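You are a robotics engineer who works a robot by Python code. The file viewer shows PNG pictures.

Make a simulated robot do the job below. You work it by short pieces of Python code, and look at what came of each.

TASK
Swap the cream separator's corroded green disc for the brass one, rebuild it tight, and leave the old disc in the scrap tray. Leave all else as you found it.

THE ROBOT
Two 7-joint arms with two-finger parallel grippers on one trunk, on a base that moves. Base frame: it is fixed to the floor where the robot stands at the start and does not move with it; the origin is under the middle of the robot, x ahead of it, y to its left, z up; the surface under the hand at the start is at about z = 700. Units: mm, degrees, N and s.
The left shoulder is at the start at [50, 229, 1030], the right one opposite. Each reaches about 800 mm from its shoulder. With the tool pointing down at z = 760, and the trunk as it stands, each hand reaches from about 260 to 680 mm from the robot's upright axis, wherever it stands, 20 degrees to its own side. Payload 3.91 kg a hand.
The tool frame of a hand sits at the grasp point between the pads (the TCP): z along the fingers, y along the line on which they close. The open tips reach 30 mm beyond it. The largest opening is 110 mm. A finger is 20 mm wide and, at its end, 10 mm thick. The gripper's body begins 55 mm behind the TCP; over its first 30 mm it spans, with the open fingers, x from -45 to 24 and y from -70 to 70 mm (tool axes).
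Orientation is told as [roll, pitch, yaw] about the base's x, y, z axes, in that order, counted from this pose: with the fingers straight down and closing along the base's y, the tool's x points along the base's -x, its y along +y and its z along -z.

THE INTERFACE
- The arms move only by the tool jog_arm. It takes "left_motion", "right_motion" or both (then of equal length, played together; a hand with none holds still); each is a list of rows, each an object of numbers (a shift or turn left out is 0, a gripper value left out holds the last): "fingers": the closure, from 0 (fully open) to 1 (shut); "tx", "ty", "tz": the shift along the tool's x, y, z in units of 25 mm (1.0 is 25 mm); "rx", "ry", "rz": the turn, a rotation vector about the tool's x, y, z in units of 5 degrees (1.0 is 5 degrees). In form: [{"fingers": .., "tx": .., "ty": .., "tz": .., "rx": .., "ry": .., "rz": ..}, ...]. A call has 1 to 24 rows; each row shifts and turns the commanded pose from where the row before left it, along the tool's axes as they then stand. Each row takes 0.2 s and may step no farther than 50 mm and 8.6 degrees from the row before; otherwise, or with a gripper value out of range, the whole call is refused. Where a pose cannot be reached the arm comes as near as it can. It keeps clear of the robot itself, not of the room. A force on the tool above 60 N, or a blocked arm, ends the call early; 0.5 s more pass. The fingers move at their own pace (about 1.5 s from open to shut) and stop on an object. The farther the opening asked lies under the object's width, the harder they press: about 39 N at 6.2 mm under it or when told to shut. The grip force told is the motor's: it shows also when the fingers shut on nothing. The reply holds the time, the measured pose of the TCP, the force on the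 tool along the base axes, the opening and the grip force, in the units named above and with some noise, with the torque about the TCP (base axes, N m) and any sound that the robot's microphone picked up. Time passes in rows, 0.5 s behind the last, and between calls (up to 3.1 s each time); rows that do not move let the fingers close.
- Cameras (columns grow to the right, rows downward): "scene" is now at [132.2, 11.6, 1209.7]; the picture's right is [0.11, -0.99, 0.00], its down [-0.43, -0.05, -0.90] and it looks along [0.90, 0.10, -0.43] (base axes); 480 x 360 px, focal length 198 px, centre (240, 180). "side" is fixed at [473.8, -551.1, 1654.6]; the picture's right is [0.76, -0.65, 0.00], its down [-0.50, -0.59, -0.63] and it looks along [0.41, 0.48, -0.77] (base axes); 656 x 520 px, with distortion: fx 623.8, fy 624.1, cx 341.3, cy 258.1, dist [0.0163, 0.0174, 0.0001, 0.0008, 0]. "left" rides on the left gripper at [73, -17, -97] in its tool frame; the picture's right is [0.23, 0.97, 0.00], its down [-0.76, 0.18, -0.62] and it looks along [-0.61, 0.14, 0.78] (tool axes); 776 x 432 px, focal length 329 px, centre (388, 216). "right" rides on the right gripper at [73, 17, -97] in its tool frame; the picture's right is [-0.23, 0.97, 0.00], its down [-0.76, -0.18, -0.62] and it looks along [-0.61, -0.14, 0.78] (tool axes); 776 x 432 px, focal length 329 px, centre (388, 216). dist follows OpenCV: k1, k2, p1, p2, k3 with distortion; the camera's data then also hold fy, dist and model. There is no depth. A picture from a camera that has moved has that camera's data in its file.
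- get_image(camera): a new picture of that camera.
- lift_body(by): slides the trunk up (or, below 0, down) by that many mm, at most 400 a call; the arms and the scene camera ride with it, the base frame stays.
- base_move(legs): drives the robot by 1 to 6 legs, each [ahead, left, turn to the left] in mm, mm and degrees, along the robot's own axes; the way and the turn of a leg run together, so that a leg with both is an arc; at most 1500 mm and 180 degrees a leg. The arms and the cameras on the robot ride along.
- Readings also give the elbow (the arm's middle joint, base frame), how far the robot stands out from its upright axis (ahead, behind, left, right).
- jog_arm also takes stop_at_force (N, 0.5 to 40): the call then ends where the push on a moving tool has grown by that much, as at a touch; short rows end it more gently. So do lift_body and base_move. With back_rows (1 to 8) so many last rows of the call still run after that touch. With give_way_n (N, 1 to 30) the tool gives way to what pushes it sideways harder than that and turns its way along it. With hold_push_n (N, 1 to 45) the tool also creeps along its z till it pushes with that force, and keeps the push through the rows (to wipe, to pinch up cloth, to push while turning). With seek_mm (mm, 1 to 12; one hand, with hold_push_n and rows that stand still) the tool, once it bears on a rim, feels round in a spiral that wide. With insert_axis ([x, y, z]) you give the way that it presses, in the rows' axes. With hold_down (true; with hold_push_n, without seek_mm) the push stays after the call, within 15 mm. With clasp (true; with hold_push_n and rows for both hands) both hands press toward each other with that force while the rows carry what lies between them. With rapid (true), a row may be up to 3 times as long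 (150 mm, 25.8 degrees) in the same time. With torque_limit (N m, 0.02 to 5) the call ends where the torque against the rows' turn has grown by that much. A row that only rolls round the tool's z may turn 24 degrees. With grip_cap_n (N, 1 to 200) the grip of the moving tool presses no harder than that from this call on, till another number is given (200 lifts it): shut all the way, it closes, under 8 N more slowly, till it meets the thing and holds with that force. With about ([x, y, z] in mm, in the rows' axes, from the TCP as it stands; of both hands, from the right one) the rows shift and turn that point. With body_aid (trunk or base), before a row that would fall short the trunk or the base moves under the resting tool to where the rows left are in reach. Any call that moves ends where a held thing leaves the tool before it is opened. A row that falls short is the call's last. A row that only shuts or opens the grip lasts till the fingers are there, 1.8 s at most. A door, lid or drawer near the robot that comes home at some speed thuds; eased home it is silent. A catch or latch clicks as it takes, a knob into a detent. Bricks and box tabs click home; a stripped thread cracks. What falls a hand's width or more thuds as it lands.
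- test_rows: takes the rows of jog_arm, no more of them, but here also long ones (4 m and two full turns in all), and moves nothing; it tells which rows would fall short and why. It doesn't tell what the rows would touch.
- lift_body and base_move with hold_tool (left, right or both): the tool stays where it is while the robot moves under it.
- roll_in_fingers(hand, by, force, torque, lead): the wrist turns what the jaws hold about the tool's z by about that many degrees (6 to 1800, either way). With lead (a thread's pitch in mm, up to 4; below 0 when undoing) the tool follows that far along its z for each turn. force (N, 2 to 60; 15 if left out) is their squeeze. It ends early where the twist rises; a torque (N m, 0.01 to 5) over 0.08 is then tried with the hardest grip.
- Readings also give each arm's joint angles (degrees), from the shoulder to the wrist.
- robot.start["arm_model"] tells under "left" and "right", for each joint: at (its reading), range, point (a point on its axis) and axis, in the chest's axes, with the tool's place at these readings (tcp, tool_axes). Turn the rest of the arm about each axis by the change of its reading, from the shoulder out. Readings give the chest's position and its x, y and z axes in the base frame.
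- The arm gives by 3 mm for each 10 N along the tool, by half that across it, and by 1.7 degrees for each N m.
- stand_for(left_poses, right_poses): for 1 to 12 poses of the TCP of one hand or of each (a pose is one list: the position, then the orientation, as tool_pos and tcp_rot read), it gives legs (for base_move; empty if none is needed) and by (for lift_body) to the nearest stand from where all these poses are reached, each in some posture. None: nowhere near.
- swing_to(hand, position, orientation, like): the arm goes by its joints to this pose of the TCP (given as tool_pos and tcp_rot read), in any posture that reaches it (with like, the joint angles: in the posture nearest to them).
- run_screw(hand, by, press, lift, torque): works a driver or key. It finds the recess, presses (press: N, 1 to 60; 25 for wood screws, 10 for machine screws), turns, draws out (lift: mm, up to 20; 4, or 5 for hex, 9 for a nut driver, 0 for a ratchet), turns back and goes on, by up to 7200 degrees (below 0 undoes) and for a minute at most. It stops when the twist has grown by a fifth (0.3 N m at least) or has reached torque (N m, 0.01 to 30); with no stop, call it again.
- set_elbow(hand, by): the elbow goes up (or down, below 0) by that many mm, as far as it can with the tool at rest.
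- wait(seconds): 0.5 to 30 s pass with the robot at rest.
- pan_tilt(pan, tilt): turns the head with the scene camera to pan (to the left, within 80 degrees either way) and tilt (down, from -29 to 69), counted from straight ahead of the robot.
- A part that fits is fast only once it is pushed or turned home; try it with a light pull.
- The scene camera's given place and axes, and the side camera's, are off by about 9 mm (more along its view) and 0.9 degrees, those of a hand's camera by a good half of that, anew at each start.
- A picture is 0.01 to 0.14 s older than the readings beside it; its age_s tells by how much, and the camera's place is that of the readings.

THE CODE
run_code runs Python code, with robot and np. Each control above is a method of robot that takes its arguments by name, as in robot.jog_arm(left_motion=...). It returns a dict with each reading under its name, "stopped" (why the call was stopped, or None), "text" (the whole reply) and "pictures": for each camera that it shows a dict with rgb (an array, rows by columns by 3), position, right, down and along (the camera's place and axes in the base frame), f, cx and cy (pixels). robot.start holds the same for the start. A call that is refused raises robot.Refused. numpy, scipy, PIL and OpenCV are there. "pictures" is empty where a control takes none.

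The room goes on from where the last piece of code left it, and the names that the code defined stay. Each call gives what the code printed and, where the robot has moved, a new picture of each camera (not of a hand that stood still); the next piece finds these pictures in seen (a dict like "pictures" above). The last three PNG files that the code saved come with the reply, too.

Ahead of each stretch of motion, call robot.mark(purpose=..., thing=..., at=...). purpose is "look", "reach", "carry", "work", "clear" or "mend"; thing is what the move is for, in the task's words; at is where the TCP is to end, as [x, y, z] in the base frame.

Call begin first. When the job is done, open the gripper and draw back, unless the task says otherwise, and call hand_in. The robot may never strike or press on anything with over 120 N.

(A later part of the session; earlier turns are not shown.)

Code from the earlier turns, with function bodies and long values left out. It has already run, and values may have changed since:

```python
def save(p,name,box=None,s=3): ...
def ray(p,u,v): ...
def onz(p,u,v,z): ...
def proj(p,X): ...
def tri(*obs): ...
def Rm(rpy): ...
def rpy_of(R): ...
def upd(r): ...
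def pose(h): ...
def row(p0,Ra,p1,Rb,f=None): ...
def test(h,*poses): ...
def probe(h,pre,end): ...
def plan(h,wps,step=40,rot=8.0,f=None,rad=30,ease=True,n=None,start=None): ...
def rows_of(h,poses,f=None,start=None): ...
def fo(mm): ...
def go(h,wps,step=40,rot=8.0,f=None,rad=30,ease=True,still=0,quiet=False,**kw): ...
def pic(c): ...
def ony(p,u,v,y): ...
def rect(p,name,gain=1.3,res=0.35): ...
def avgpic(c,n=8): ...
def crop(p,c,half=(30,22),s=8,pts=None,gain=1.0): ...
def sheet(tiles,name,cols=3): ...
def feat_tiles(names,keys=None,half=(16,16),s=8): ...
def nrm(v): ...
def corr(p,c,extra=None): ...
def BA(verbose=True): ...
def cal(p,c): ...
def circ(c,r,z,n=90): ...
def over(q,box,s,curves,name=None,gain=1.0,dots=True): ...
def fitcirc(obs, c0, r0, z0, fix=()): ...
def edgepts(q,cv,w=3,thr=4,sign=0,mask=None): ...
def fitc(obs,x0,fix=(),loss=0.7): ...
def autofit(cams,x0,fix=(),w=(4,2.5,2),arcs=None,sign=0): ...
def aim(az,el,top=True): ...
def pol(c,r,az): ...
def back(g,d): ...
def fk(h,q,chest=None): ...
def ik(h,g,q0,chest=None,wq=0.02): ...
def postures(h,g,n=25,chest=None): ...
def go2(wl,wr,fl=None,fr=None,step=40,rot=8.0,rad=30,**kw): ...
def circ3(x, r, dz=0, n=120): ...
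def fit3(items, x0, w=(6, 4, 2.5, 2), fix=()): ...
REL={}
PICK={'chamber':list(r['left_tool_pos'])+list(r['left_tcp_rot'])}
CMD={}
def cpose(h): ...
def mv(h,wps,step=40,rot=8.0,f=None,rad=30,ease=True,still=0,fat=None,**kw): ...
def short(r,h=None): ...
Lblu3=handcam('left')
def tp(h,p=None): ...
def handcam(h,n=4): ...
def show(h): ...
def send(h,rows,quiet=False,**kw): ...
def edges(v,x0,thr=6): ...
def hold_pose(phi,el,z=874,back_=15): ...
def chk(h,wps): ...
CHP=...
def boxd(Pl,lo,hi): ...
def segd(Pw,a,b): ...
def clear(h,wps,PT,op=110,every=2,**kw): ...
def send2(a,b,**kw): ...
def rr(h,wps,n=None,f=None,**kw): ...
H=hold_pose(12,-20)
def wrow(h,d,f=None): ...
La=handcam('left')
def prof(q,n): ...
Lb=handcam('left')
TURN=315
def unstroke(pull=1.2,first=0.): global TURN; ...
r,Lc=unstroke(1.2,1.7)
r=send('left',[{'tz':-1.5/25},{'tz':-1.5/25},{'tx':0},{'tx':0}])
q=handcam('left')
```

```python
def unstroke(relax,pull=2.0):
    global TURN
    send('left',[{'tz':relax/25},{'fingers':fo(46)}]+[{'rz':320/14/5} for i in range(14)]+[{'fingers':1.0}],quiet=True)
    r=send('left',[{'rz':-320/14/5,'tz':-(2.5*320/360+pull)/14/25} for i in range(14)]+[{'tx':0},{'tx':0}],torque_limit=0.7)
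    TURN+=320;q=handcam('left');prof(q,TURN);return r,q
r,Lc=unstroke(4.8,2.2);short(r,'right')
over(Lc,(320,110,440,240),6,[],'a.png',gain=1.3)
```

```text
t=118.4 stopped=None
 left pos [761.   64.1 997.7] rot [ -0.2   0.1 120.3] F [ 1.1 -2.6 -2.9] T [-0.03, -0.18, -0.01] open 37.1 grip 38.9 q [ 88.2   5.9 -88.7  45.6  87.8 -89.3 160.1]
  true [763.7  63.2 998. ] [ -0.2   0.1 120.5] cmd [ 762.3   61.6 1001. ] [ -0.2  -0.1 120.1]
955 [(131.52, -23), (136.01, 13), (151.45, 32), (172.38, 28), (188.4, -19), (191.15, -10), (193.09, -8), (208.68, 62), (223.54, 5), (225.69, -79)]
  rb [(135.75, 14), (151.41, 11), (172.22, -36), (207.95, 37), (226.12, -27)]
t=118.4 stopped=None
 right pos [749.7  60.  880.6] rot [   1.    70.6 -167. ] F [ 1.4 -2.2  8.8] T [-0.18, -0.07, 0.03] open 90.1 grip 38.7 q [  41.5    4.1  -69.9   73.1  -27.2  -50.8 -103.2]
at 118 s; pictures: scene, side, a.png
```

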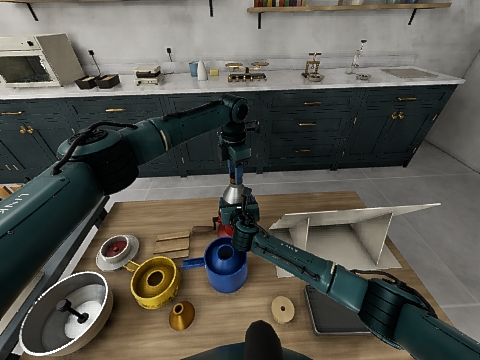

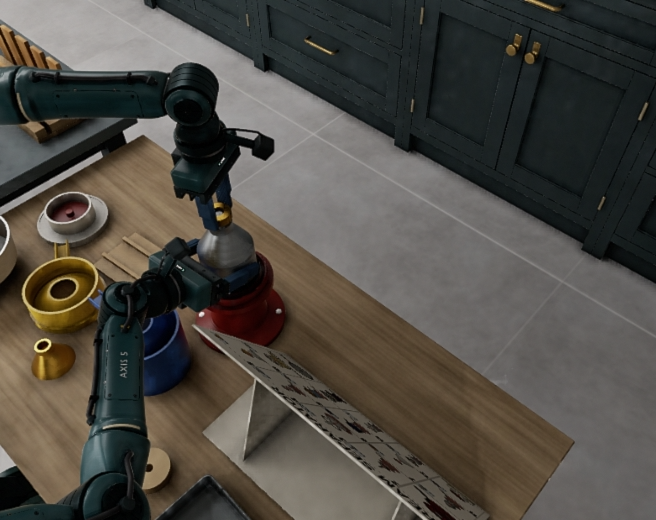

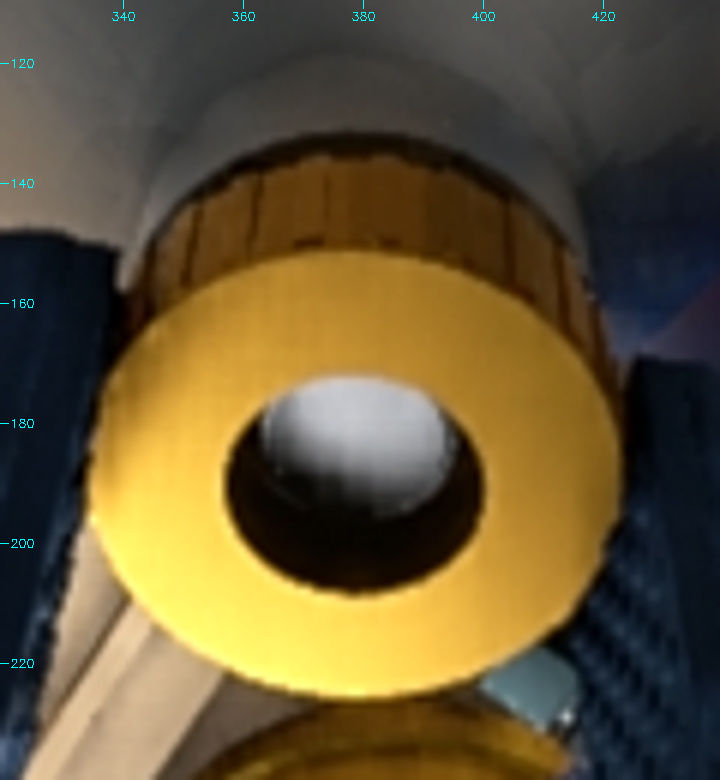

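```python
r,Lc=unstroke(2.0,2.4);short(r,'right')
over(Lc,(320,110,440,240),6,[],'a.png',gain=1.3)
```

```text
t=126.5 stopped=None
 left pos [760.9  63.6 998.8] rot [ -0.3   0.1 120.1] F [-0.7  2.6 -4.3] T [0.01, 0.0, -0.02] open 37.2 grip 38.8 q [ 87.3   5.8 -87.1  45.7  86.  -89.8 159.8]
  true [762.3  64.8 998.4] [ -0.4   0.  120.1] cmd [ 762.3   61.6 1003.6] [ -0.2  -0.1 120.1]
1275 [(126.75, -21), (132.55, 16), (148.49, 29), (169.47, 9), (174.65, -9), (178.82, -15), (180.26, -17), (206.56, 61), (221.6, 7), (223.74, -80)]
  rb [(133.03, 12), (148.53, 10), (169.81, -32), (205.83, 38), (224.1, -32)]
t=126.5 stopped=None
 right pos [749.8  59.8 880.5] rot [  -0.1   70.6 -167.9] F [ 1.7 -2.6 10. ] T [0.02, -0.06, 0.02] open 90.1 grip 38.0 q [  41.2    4.   -69.9   72.4  -27.6  -50.2 -102.4]
at 127 s; pictures: scene, side, a.png
```

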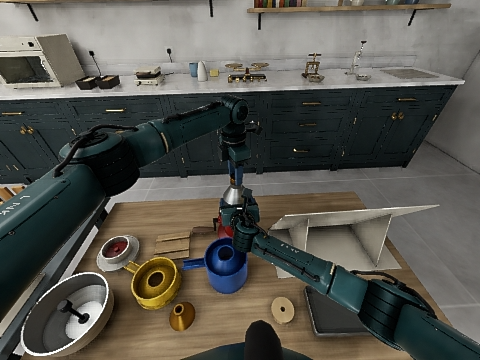

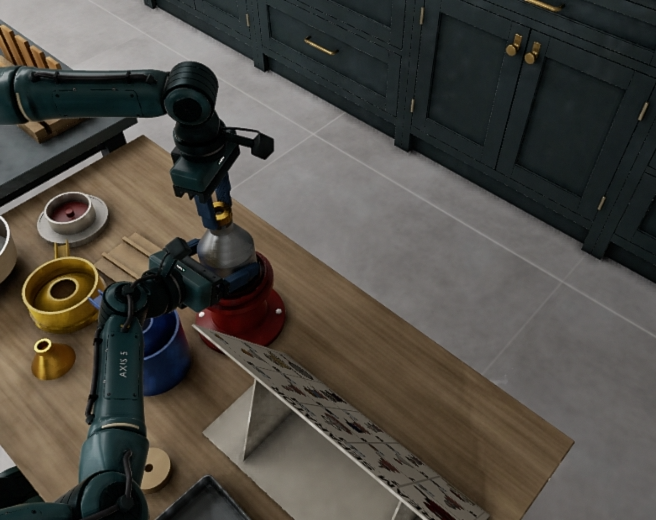

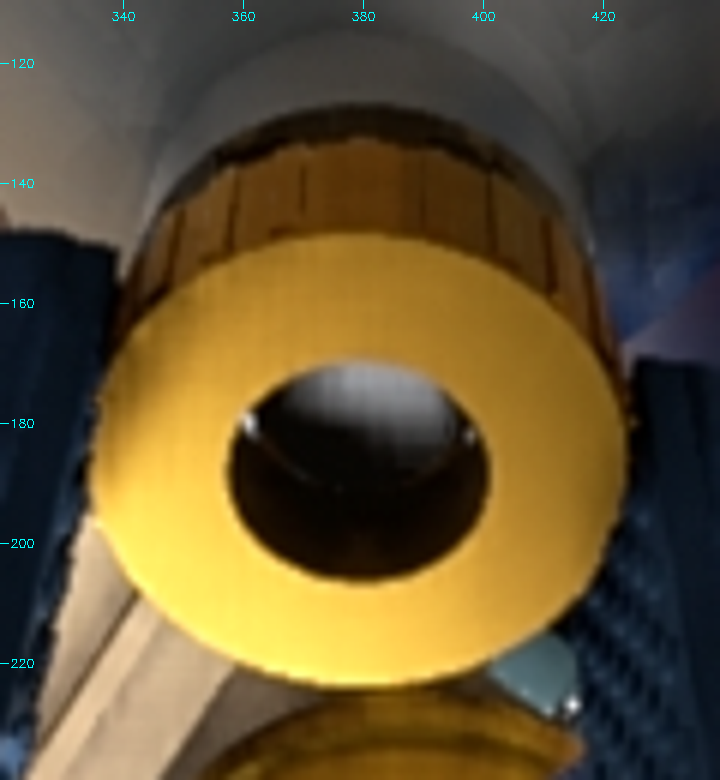

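```python
r,Lc=unstroke(3.6,2.4);short(r,'right')
over(Lc,(320,110,440,240),6,[],'a.png',gain=1.3)
```

```text
t=134.1 stopped=None
 left pos [ 759.6   64.3 1003. ] rot [ -0.2  -0.2 120.1] F [ 0.1  0.1 -1.2] T [0.01, -0.05, -0.02] open 36.9 grip 38.8 q [ 88.2   5.9 -88.3  45.8  87.5 -89.9 160. ]
  true [ 759.4   64.3 1003. ] [ -0.2  -0.2 120.2] cmd [ 762.3   61.6 1004.6] [ -0.2  -0.1 120.1]
1595 [(122.6, -20), (135.4, 12), (151.45, 29), (170.57, 5), (172.9, -47), (186.01, 80), (188.95, -5), (191.8, -62), (209.26, 69), (226.64, -70)]
  rb [(135.57, 14), (151.62, 9), (173.4, -42), (194.79, 13), (208.76, 43), (227.0, -23)]
t=134.1 stopped=None
 right pos [749.9  59.9 880.5] rot [   0.3   70.5 -167.6] F [ 1.  -0.8  9.3] T [-0.01, 0.02, 0.02] open 90.1 grip 38.4 q [  41.4    4.   -70.    72.6  -27.3  -50.4 -102.7]
at 134 s; pictures: scene, left, side, a.png
```

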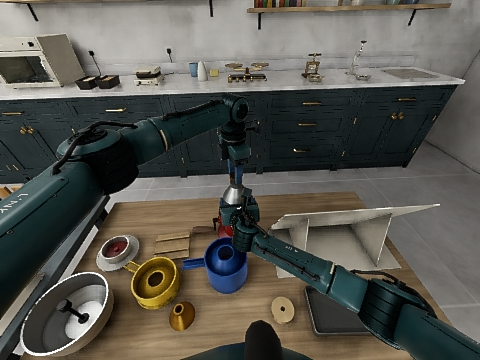

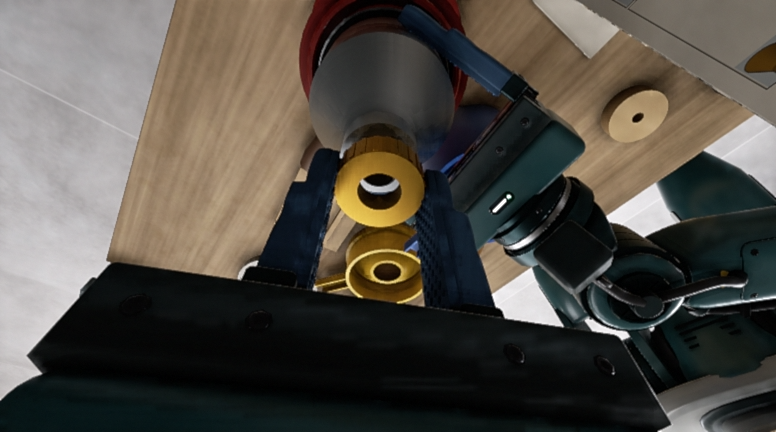

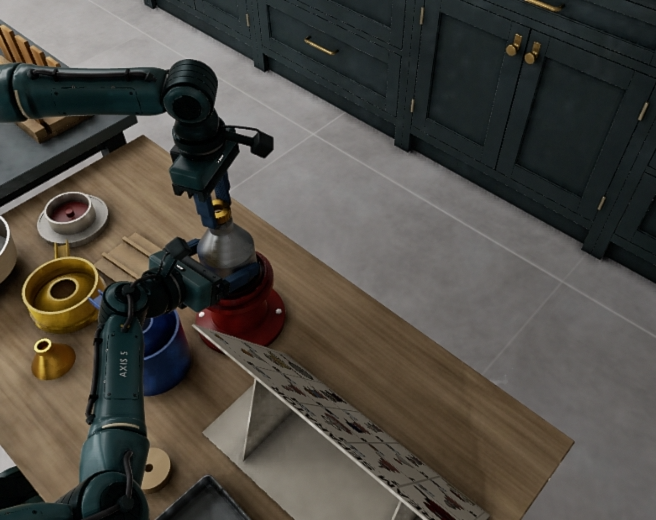

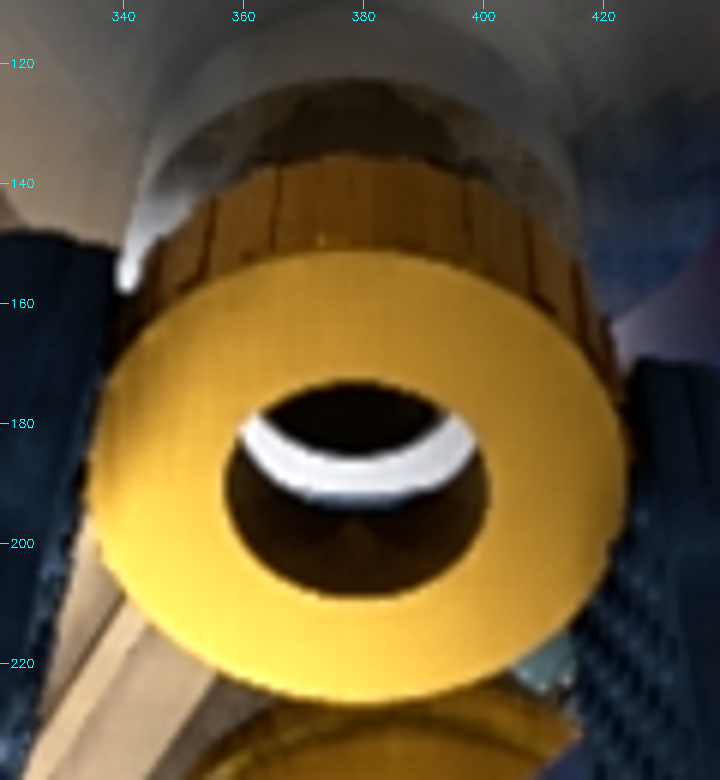

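```python
robot.mark(purpose='carry',thing='drum nut',at=[762,62,1040])
c=cpose('left')[0]
r=mv('left',[[c[0],c[1],c[2]+36]],step=12)
Ln=handcam('left');p,R=tp('left')
a=autofit([Ln],[p[0],p[1],18.8,p[2]-17],fix=(2,),w=(6,3,2));print('nut in hand',a,R.T@(np.array([a[0][0],a[0][1],a[0][3]])-p))
NSP=[405,285]
wl=[[600,190,1040,0,0,70],NSP+[880,0,0,45],NSP+[745,0,0,45]]
chk('left',wl)
wr=[back(H,100),[585,5,1010]+aim(20,-45),[560,-60,1060]+aim(25,-70)]
chk('right',wr);clear('right',wr,CHP)
```

```text
t=135.6 stopped=None
 left pos [ 760.8   64.2 1039. ] rot [ -0.2  -0.2 120. ] F [-0.3 -0.7 -0.6] T [0.02, 0.0, 0.0] open 36.9 grip 38.9 q [ 91.1   5.6 -86.5  45.4  88.1 -93.3 159.8]
  true [ 762.5   63.3 1037.7] [ -0.2   0.  120.1] cmd [ 762.3   61.6 1040.6] [ -0.2  -0.1 120.1]
nut in hand (array([ 762.5,   62.8,   18.8, 1021.2]), 0.23, 119) [ 0.4  0.3 16.5]
every row is in reach
every row is in reach
[732.   54.8 880.2] fing 46 body 37 cam 68 wrist 59 fore 64 [  39.9    6.   -70.3   77.3  -26.9  -53.  -103.6] 0.0
[667.9  41.  909.7] fing 34 body 36 cam 70 wrist 73 fore 110 [  35.3   12.4  -71.4   96.7  -26.8  -64.5 -107.8] 0.0
[623.6  23.4 957.7] fing 24 body 42 cam 100 wrist 98 fore 145 [  39.    16.7  -68.5  114.    -6.5  -79.5 -120.5] 0.0
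[ 586.8    0.9 1009.1] fing 21 body 97 cam 149 wrist 146 fore 178 [  44.8   17.2  -60.1  124.3   16.7  -97.1 -128.4] 0.0
[ 570.6  -32.4 1038.8] fing 51 body 136 cam 175 wrist 176 fore 172 [  49.7   16.8  -50.4  124.7   36.9 -111.5 -132.8] 0.0
[ 560.  -60. 1060.] fing 76 body 161 cam 192 wrist 197 fore 173 [  59.3   21.7  -50.5  122.3   57.3 -115.  -128.9] 0.0
at 136 s; pictures: scene, left, side
```

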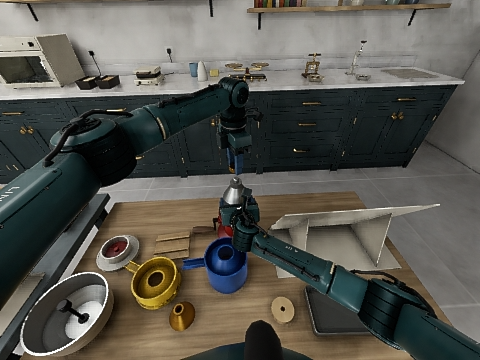

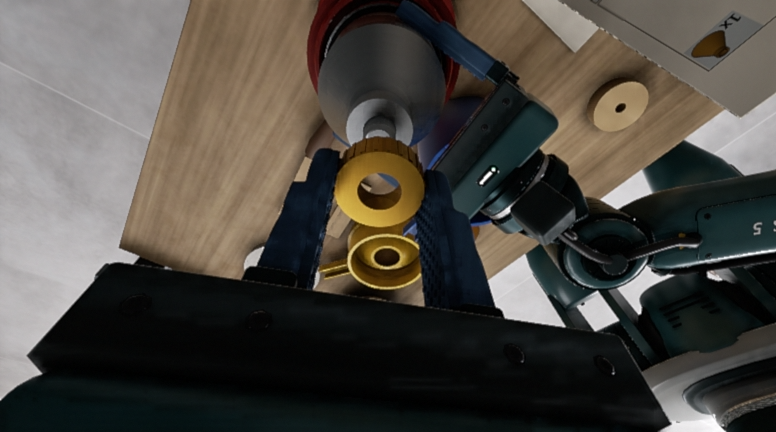

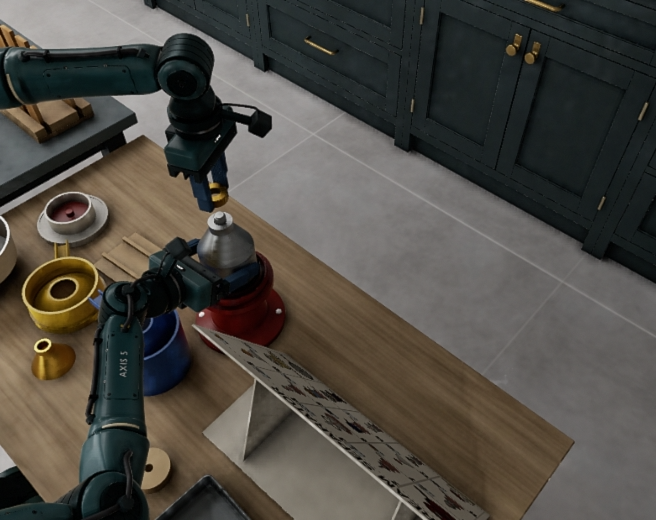

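```python
robot.mark(purpose='carry',thing='drum nut',at=NSP+[730])
r=mv('left',[[600,200,1040,0,0,75],NSP+[880,0,0,45],NSP+[741,0,0,45]],step=40,rad=70)
r=mv('left',[NSP+[722]],step=5,ease=False,stop_at_force=3)
```

```text
t=139.4 stopped=None
 left pos [403.1 289.3 738. ] rot [-0.1  0.1 45. ] F [ 0.3 -0.4 -1.1] T [-0.01, -0.03, 0.0] open 36.9 grip 39.3 q [  53.5   66.9 -111.1  119.3   42.9  -54.2  116.3]
  true [402.4 288.3 736.5] [-0.1  0.  45.1] cmd [405. 285. 741.] [ 0.  0. 45.]
t=140.6 stopped=stopped in row 4 (left hand): the force on the tool changed by as much as was asked; the commanded pose now lies on the row's line, as far along as the tool got
 left pos [403.3 286.3 729.7] rot [-0.1  0.1 45. ] F [ 0.2  0.  -1.2] T [0.05, 0.04, 0.02] open 36.9 grip 39.0 q [  52.7   66.  -110.9  118.1   42.6  -53.7  116.5]
  true [404.3 286.3 730.2] [-0.   0.1 45.1] cmd [404.3 286.3 730.2] [-0.   0.1 45.1]
at 141 s; pictures: scene, left, side
```

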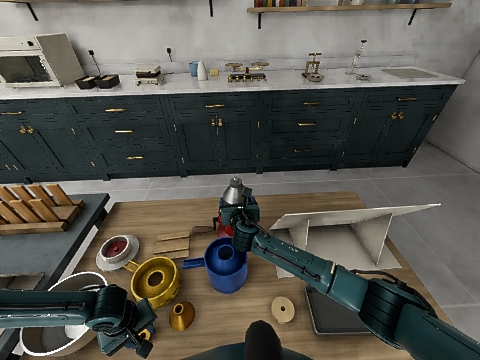

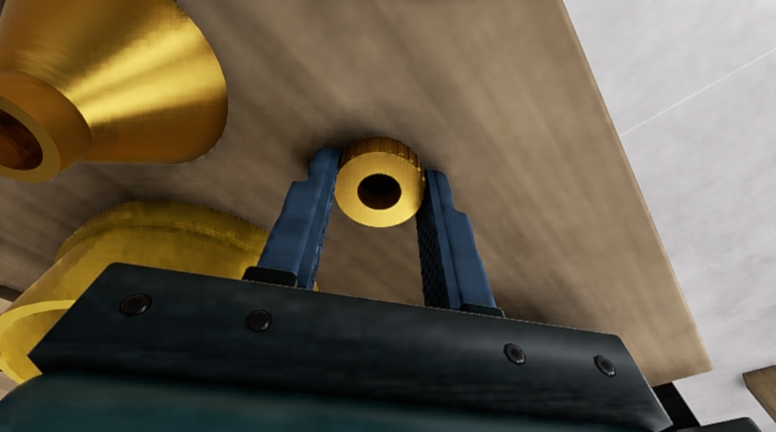

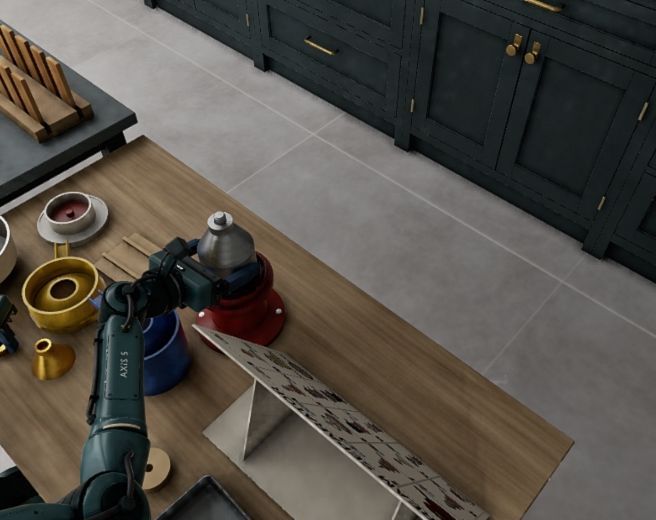

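```python
Lnut=handcam('left')
BR=np.array([461.3,198.6])
cs=[circ(BR,13.5,750),circ(BR,9.5,750),circ(BR,13.5,738),circ(BR,36.5,699.5)]
sheet([over(Lnut,(0,0,250,200),3.6,cs,gain=1.3),over(Lblu3,(460,100,590,230),5.5,cs,gain=1.3)],'a.png',2)
W=[585,-20,1030]+aim(22,-55)
for el in(-74,-68):
    seq=[back(H,100),W,[763,62,1050]+aim(28,el),[763,62,960]+aim(28,el),[763,62,1060]+aim(28,el),[540,-40,1050]+aim(20,el),[505,-270,900]+aim(0,el),[520,-280,765]+aim(0,el),[500,-270,900]+aim(0,el),[461,198,880]+aim(50,el),[461,198,765]+aim(50,el),[461,198,900]+aim(50,el),[763,62,1060]+aim(28,el),[763,62,960]+aim(28,el),[763,62,1060]+aim(28,el),W,back(H,100),H]
    chk('right',seq)
```

```text
every row is in reach
every row is in reach
at 141 s; pictures: scene, side, a.png
```

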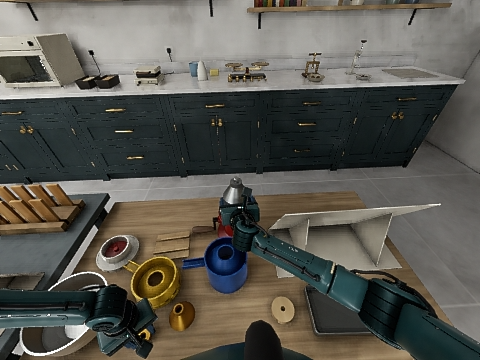

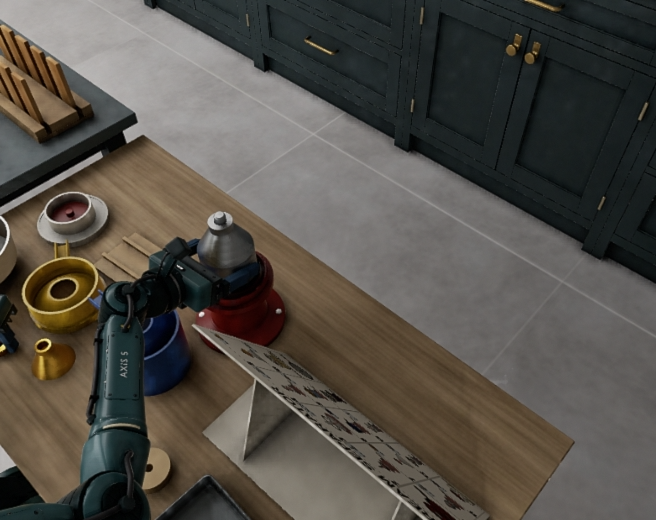

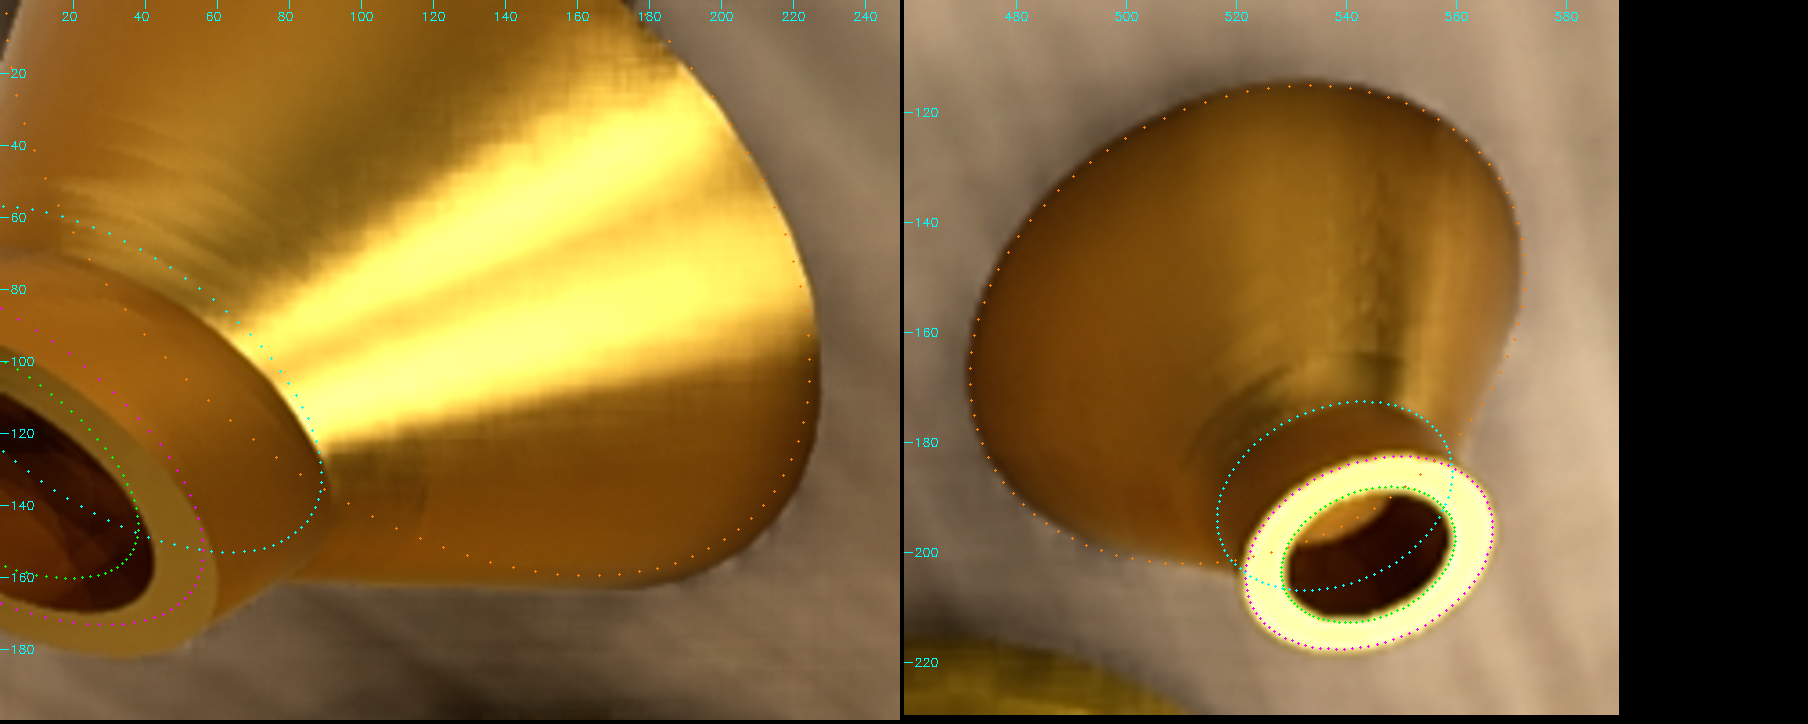

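```python
robot.mark(purpose='clear',thing='drum nut and hood',at=[404,286,790])
r=send2([{'tz':0.3/25},{'fingers':fo(50)}],[wrow('right',[0,0,5.0]),{'fingers':0.0}])
REL['nut']=list(tp('left')[0])+[0,0,45]
CMD['left']=tp('left');CMD['right']=tp('right')
SPC=np.array([762.4,61.8])
robot.mark(purpose='reach',thing='drum hood',at=[*SPC,1010])
p=REL['nut']
wl=[[p[0],p[1],850,0,0,45],[600,220,1030,0,0,45],[*SPC,1045,0,0,45],[*SPC,1012,0,0,45]]
wr=[back(H,100),[590,5,1000]+aim(20,-42),W]
n=19
a=rr('left',wl,n=n,rad=60);b=rr('right',wr,n=13,rad=40);b[6]['fingers']=fo(44);b+=[{'tx':0} for i in range(n-13)]
r=send2(a,b)
L14=handcam('left');p,R=tp('left')
a=autofit([L14],[*SPC,18.2,959],w=(5,3,2),fix=(3,));print('hood top',a)
b=autofit([L14],[*SPC,7.2,974],w=(4,3,2),fix=(3,));print('spindle',b)
over(L14,(290,40,470,220),5,[circ(x[0][:2],x[0][2],x[0][3]) for x in(a,b)],'a.png',1.3)
```

```text
t=141.2 stopped=None
 left pos [404.1 285.6 729.2] rot [-0.2  0.1 45. ] F [ 0.3 -1.8  3. ] T [0.05, 0.0, -0.01] open 49.7 grip 0.1 q [  52.7   66.  -110.8  118.    42.7  -53.5  116.3]
 right pos [747.7  61.4 885.2] rot [   0.1   70.5 -167.7] F [-0.4 -0.1  0.2] T [-0.01, 0.03, 0.01] open 109.8 grip 0.1 q [  41.8    4.2  -69.9   74.   -26.3  -51.4 -103.7]
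  true [404.5 287.1 730.2] [-0.2  0.1 45. ] cmd [404.3 286.3 729.9] [-0.   0.1 45.1]
  true [748.3  60.1 885.4] [  -0.1   70.6 -168. ] cmd [748.2  58.2 878.1] [  -0.   70. -168.]
t=145.5 stopped=None
 left pos [ 761.    59.9 1011.8] rot [ 0.3  0.  45. ] F [0.  0.7 0. ] T [-0.03, 0.02, -0.01] open 49.9 grip 0.0 q [ 89.3   4.5 -87.4  43.8  87.7 -91.6  84.3]
 right pos [ 586.8  -18.3 1029. ] rot [   0.1   35.1 -157.8] F [ 0.2 -1.  -0.4] T [-0.01, 0.01, 0.0] open 44.2 grip 0.0 q [  48.8   16.2  -52.5  123.1   31.2 -106.4 -133.2]
  true [ 762.8   59.  1011.4] [ 0.3  0.1 45. ] cmd [ 762.4   61.8 1012. ] [ 0.  0. 45.]
  true [ 586.3  -19.6 1028.9] [   0.    35.1 -157.8] cmd [ 585.  -20. 1030.] [  -0.   35. -158.]
hood top (array([763.6,  63.2,  18.8, 959. ]), 0.24, 112)
spindle (array([763.3,  62.4,   6.8, 974. ]), 0.26, 113)
at 145 s; pictures: scene, right, left, side, a.png
```

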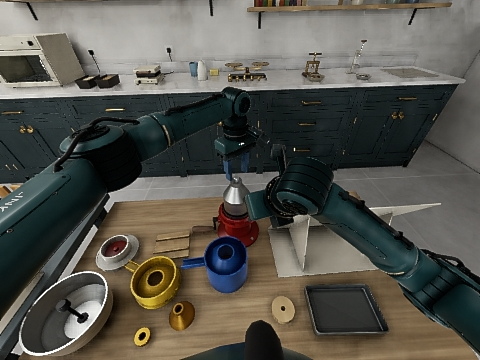

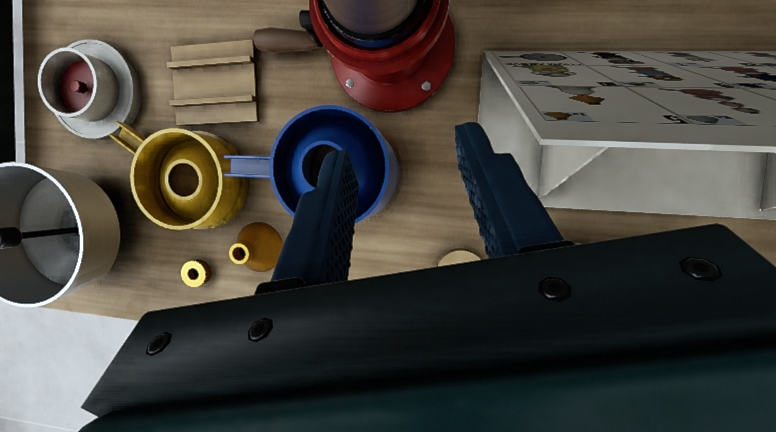

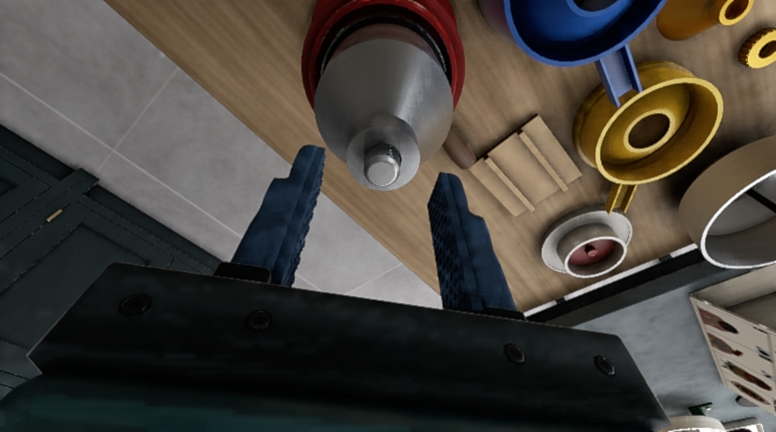

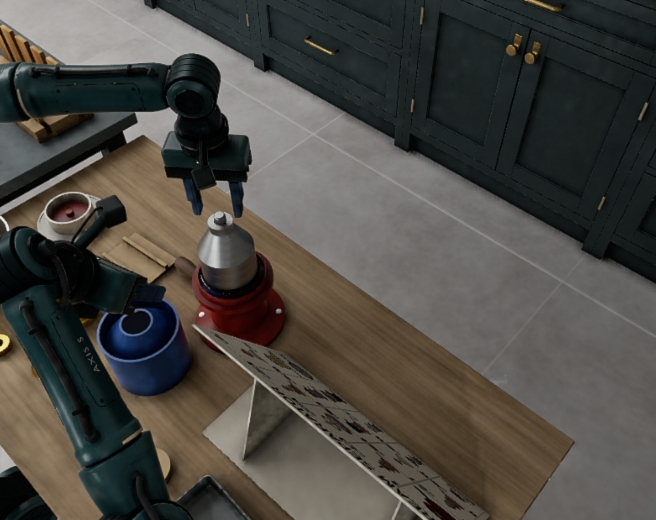

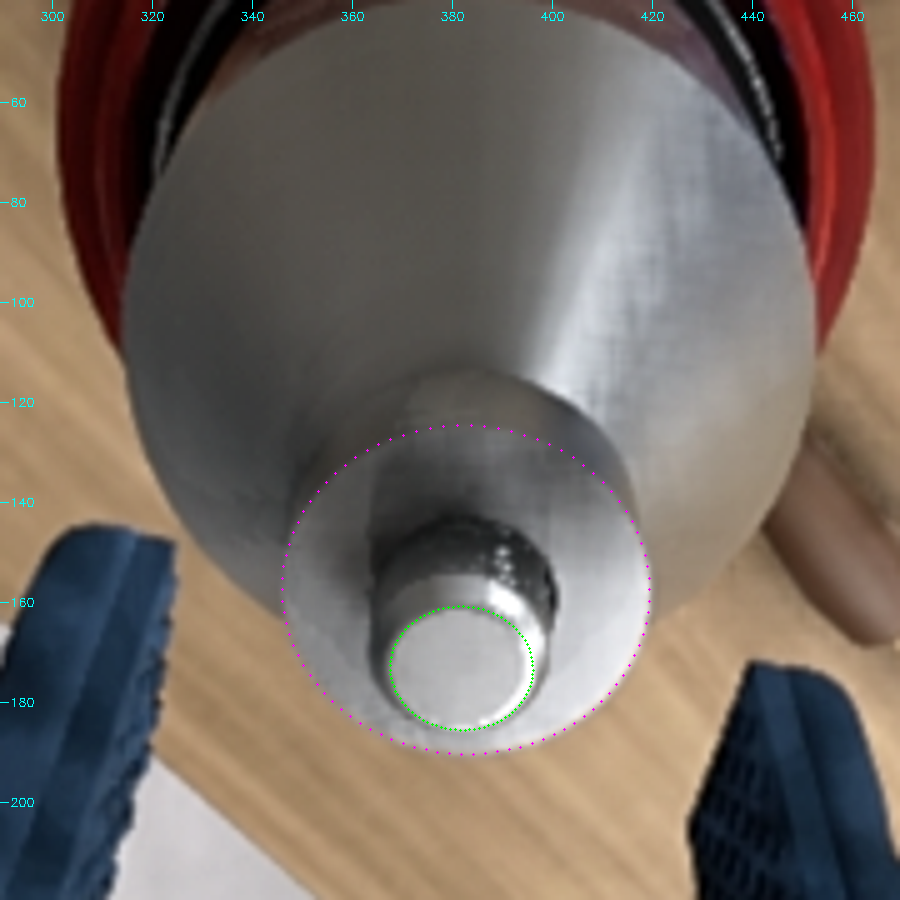

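```python
def rel(h,r,dz,guess=None,w=(6,3,2),fix=(2,),arcs=None,show_=None,n=4):
    q=handcam(h,n);p,R=tp(h,dict(q0=0) and None)
    g=[p[0],p[1],r,p[2]-dz] if guess is None else guess
    a=autofit([q],g,fix=fix,w=w,arcs=arcs);X=np.array([a[0][0],a[0][1],a[0][3]])
    print('circle',a,'rel base',X-p,'rel tool',R.T@(X-p))
    if show_:
        u=proj(q,X)[0].astype(int);over(q,(u[0]-100,u[1]-100,u[0]+100,u[1]+100),4.5,[circ(a[0][:2],a[0][2],a[0][3])],show_,1.3)
    return X-p,q
CMD['left']=tp('left');c=CMD['left'][0]
robot.mark(purpose='reach',thing='drum hood',at=[763,62,975.5])
r=mv('left',[[c[0]+0.4,c[1]+3.5,975.8,0,0,45]],step=14,f=fo(45))
d,q=rel('left',18.6,16,show_='a.png')
```

```text
t=146.7 stopped=None
 left pos [762.1  64.2 972.6] rot [-0.1  0.1 45. ] F [0.5 0.2 0.8] T [0.02, 0.0, 0.0] open 45.3 grip 0.1 q [ 86.3   5.2 -90.1  43.9  87.8 -87.   83.8]
  true [763.9  65.1 974.1] [-0.1  0.1 45.2] cmd [763.2  62.5 975.8] [ 0.  0. 45.]
circle (array([762.9,  63.6,  18.6, 959.7]), 0.17, 98) rel base [ -1.   -1.5 -14.3] rel tool [ 1.7 -0.3 14.3]
at 147 s; pictures: scene, left, side, a.png
```

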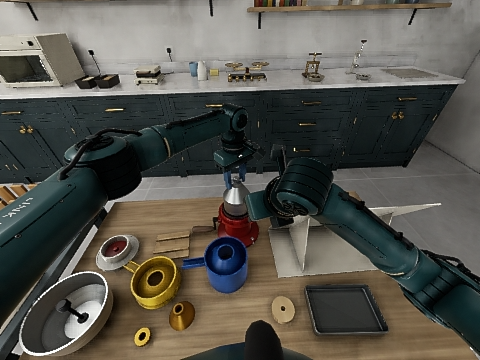

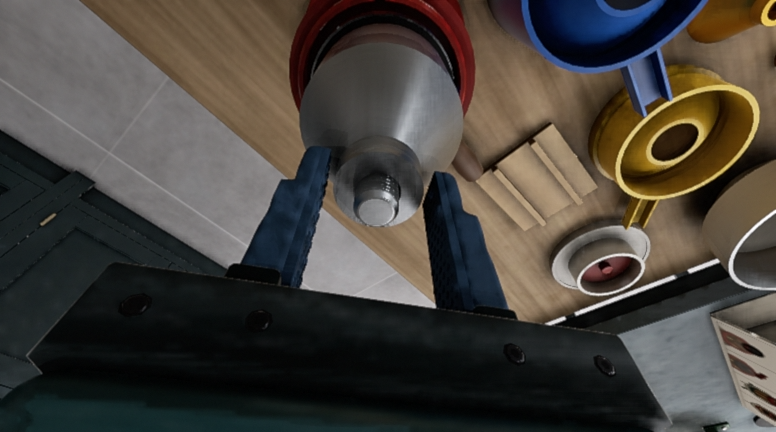

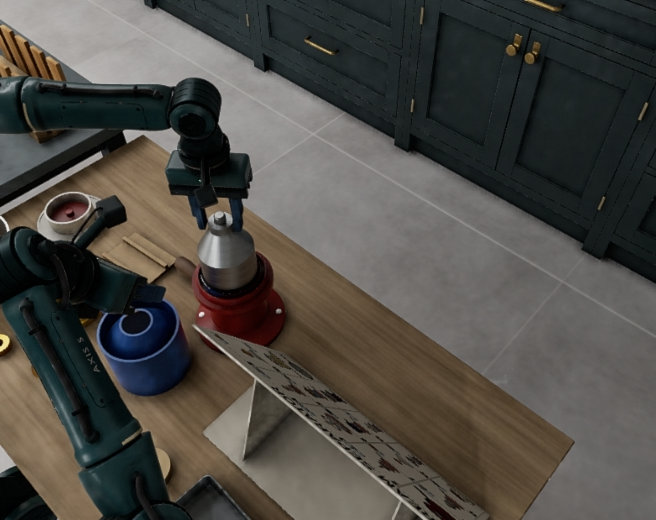

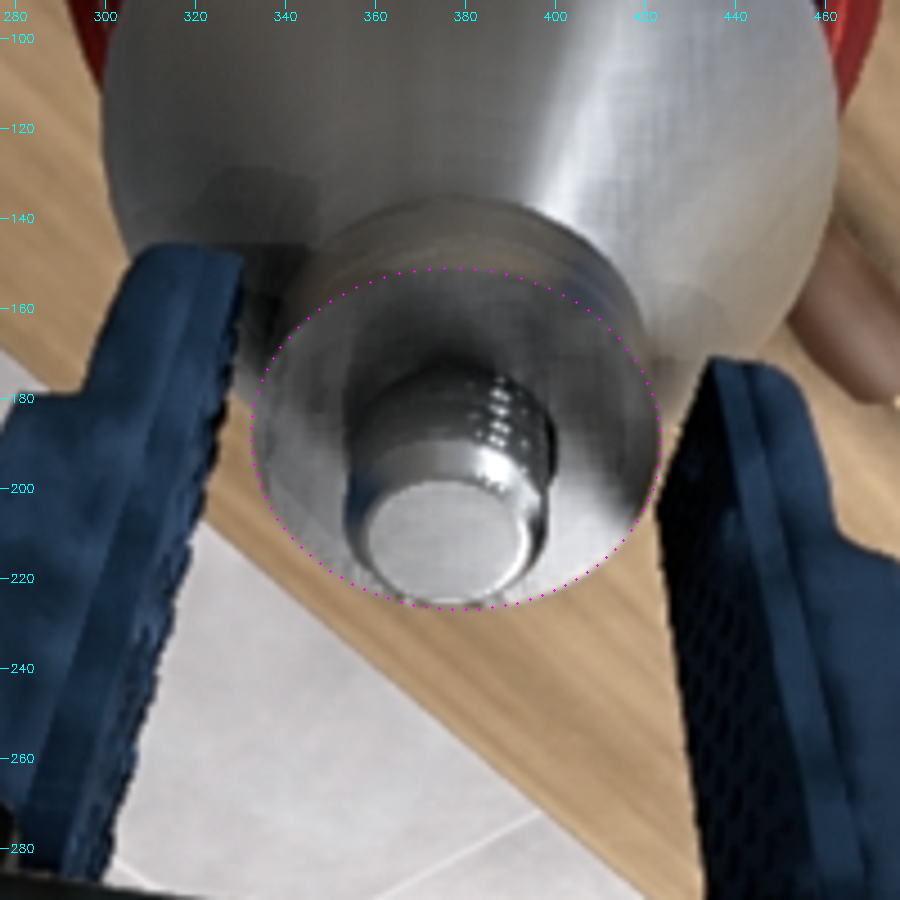

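```python
r=send('left',[{'tz':-1.2/25,'tx':1.2/25,'ty':-0.3/25},{'fingers':1.0}])
PICK['hood']=list(tp('left')[0])+[0,0,45]
d0,q=rel('left',18.6,16)
robot.mark(purpose='carry',thing='drum hood',at=[763,62,1125])
c=cpose('left')[0]
r=mv('left',[[c[0],c[1],c[2]+24]],step=8,stop_at_force=9)
```

```text
t=147.5 stopped=None
 left pos [763.   63.3 975.6] rot [-0.1  0.  44.8] F [0.3 0.1 0. ] T [0.08, 0.02, -0.02] open 36.0 grip 38.8 q [ 86.5   5.2 -90.   44.3  87.8 -87.2  84. ]
  true [762.7  63.  976.8] [-0.2  0.  45. ] cmd [762.6  61.4 977. ] [ 0.  0. 45.]
circle (array([762.6,  63.1,  18.6, 960.6]), 0.24, 94) rel base [ -0.1   0.1 -16.3] rel tool [-0.   0.2 16.3]
t=149.1 stopped=None
 left pos [ 763.7   64.1 1000. ] rot [-0.1  0.  44.8] F [ 0.1  0.  -1.9] T [0.03, -0.01, -0.01] open 36.0 grip 39.3 q [ 88.5   5.5 -88.8  44.7  88.2 -89.6  84.2]
  true [763.2  64.3 999.8] [-0.1 -0.  45. ] cmd [ 762.6   61.4 1001. ] [ 0.  0. 45.]
at 149 s; pictures: scene, left, side
```

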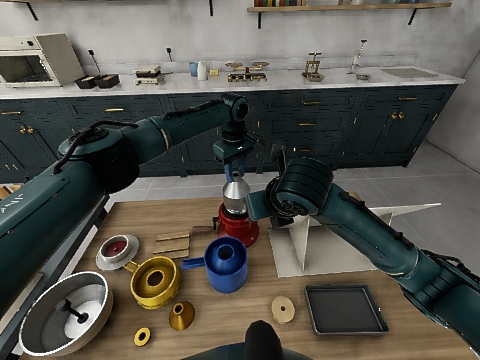

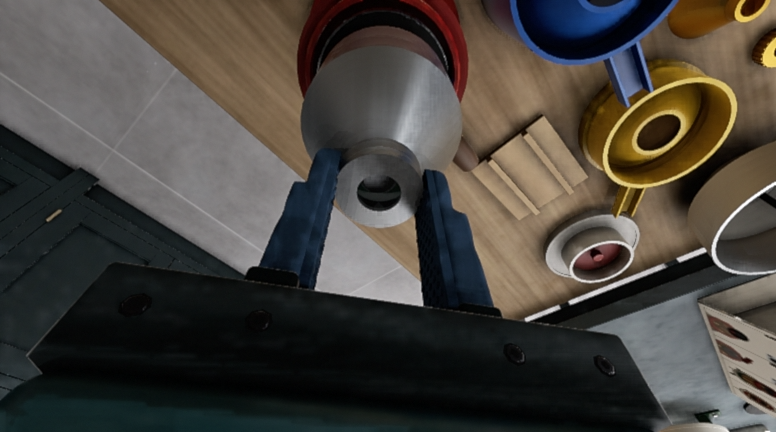

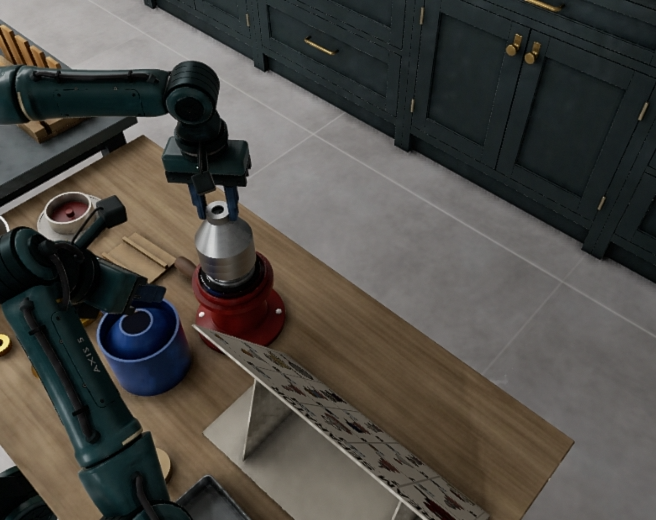

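```python
c=cpose('left')[0]
HW=[690,380,1115,0,0,60]
robot.mark(purpose='carry',thing='drum hood',at=HW[:3])
wp=[[c[0],c[1],1060,0,0,45]]
chk('left',wp+[[c[0],c[1],1135,0,0,45],HW])
st=cpose('left');ps=plan('left',wp,step=15,ease=False,start=st);ps+=plan('left',[[c[0],c[1],1135,0,0,45],HW],step=32,rad=18,start=ps[-1])
r=send('left',rows_of('left',ps,start=st))
D13=cal(avgpic('side',8),'side');S13=cal(avgpic('scene',6),'scene')
sheet([over(D13,(180,195,290,320),7,[],gain=1.6),over(S13,(215,165,260,235),12,[],gain=1.4)],'a.png',2)
```

```text
every row is in reach
t=153.1 stopped=None
 left pos [ 689.2  381.5 1110.6] rot [-0.1 -0.1 59.8] F [-0.2  0.  -2. ] T [-0.01, 0.01, -0.02] open 36.0 grip 38.6 q [  98.    53.   -84.1   72.9   91.  -103.1   80.1]
  true [ 689.8  380.1 1113. ] [-0.1 -0.2 59.8] cmd [ 690.  380. 1115.] [ 0.  0. 60.]
at 153 s; pictures: scene, left, side, a.png
```

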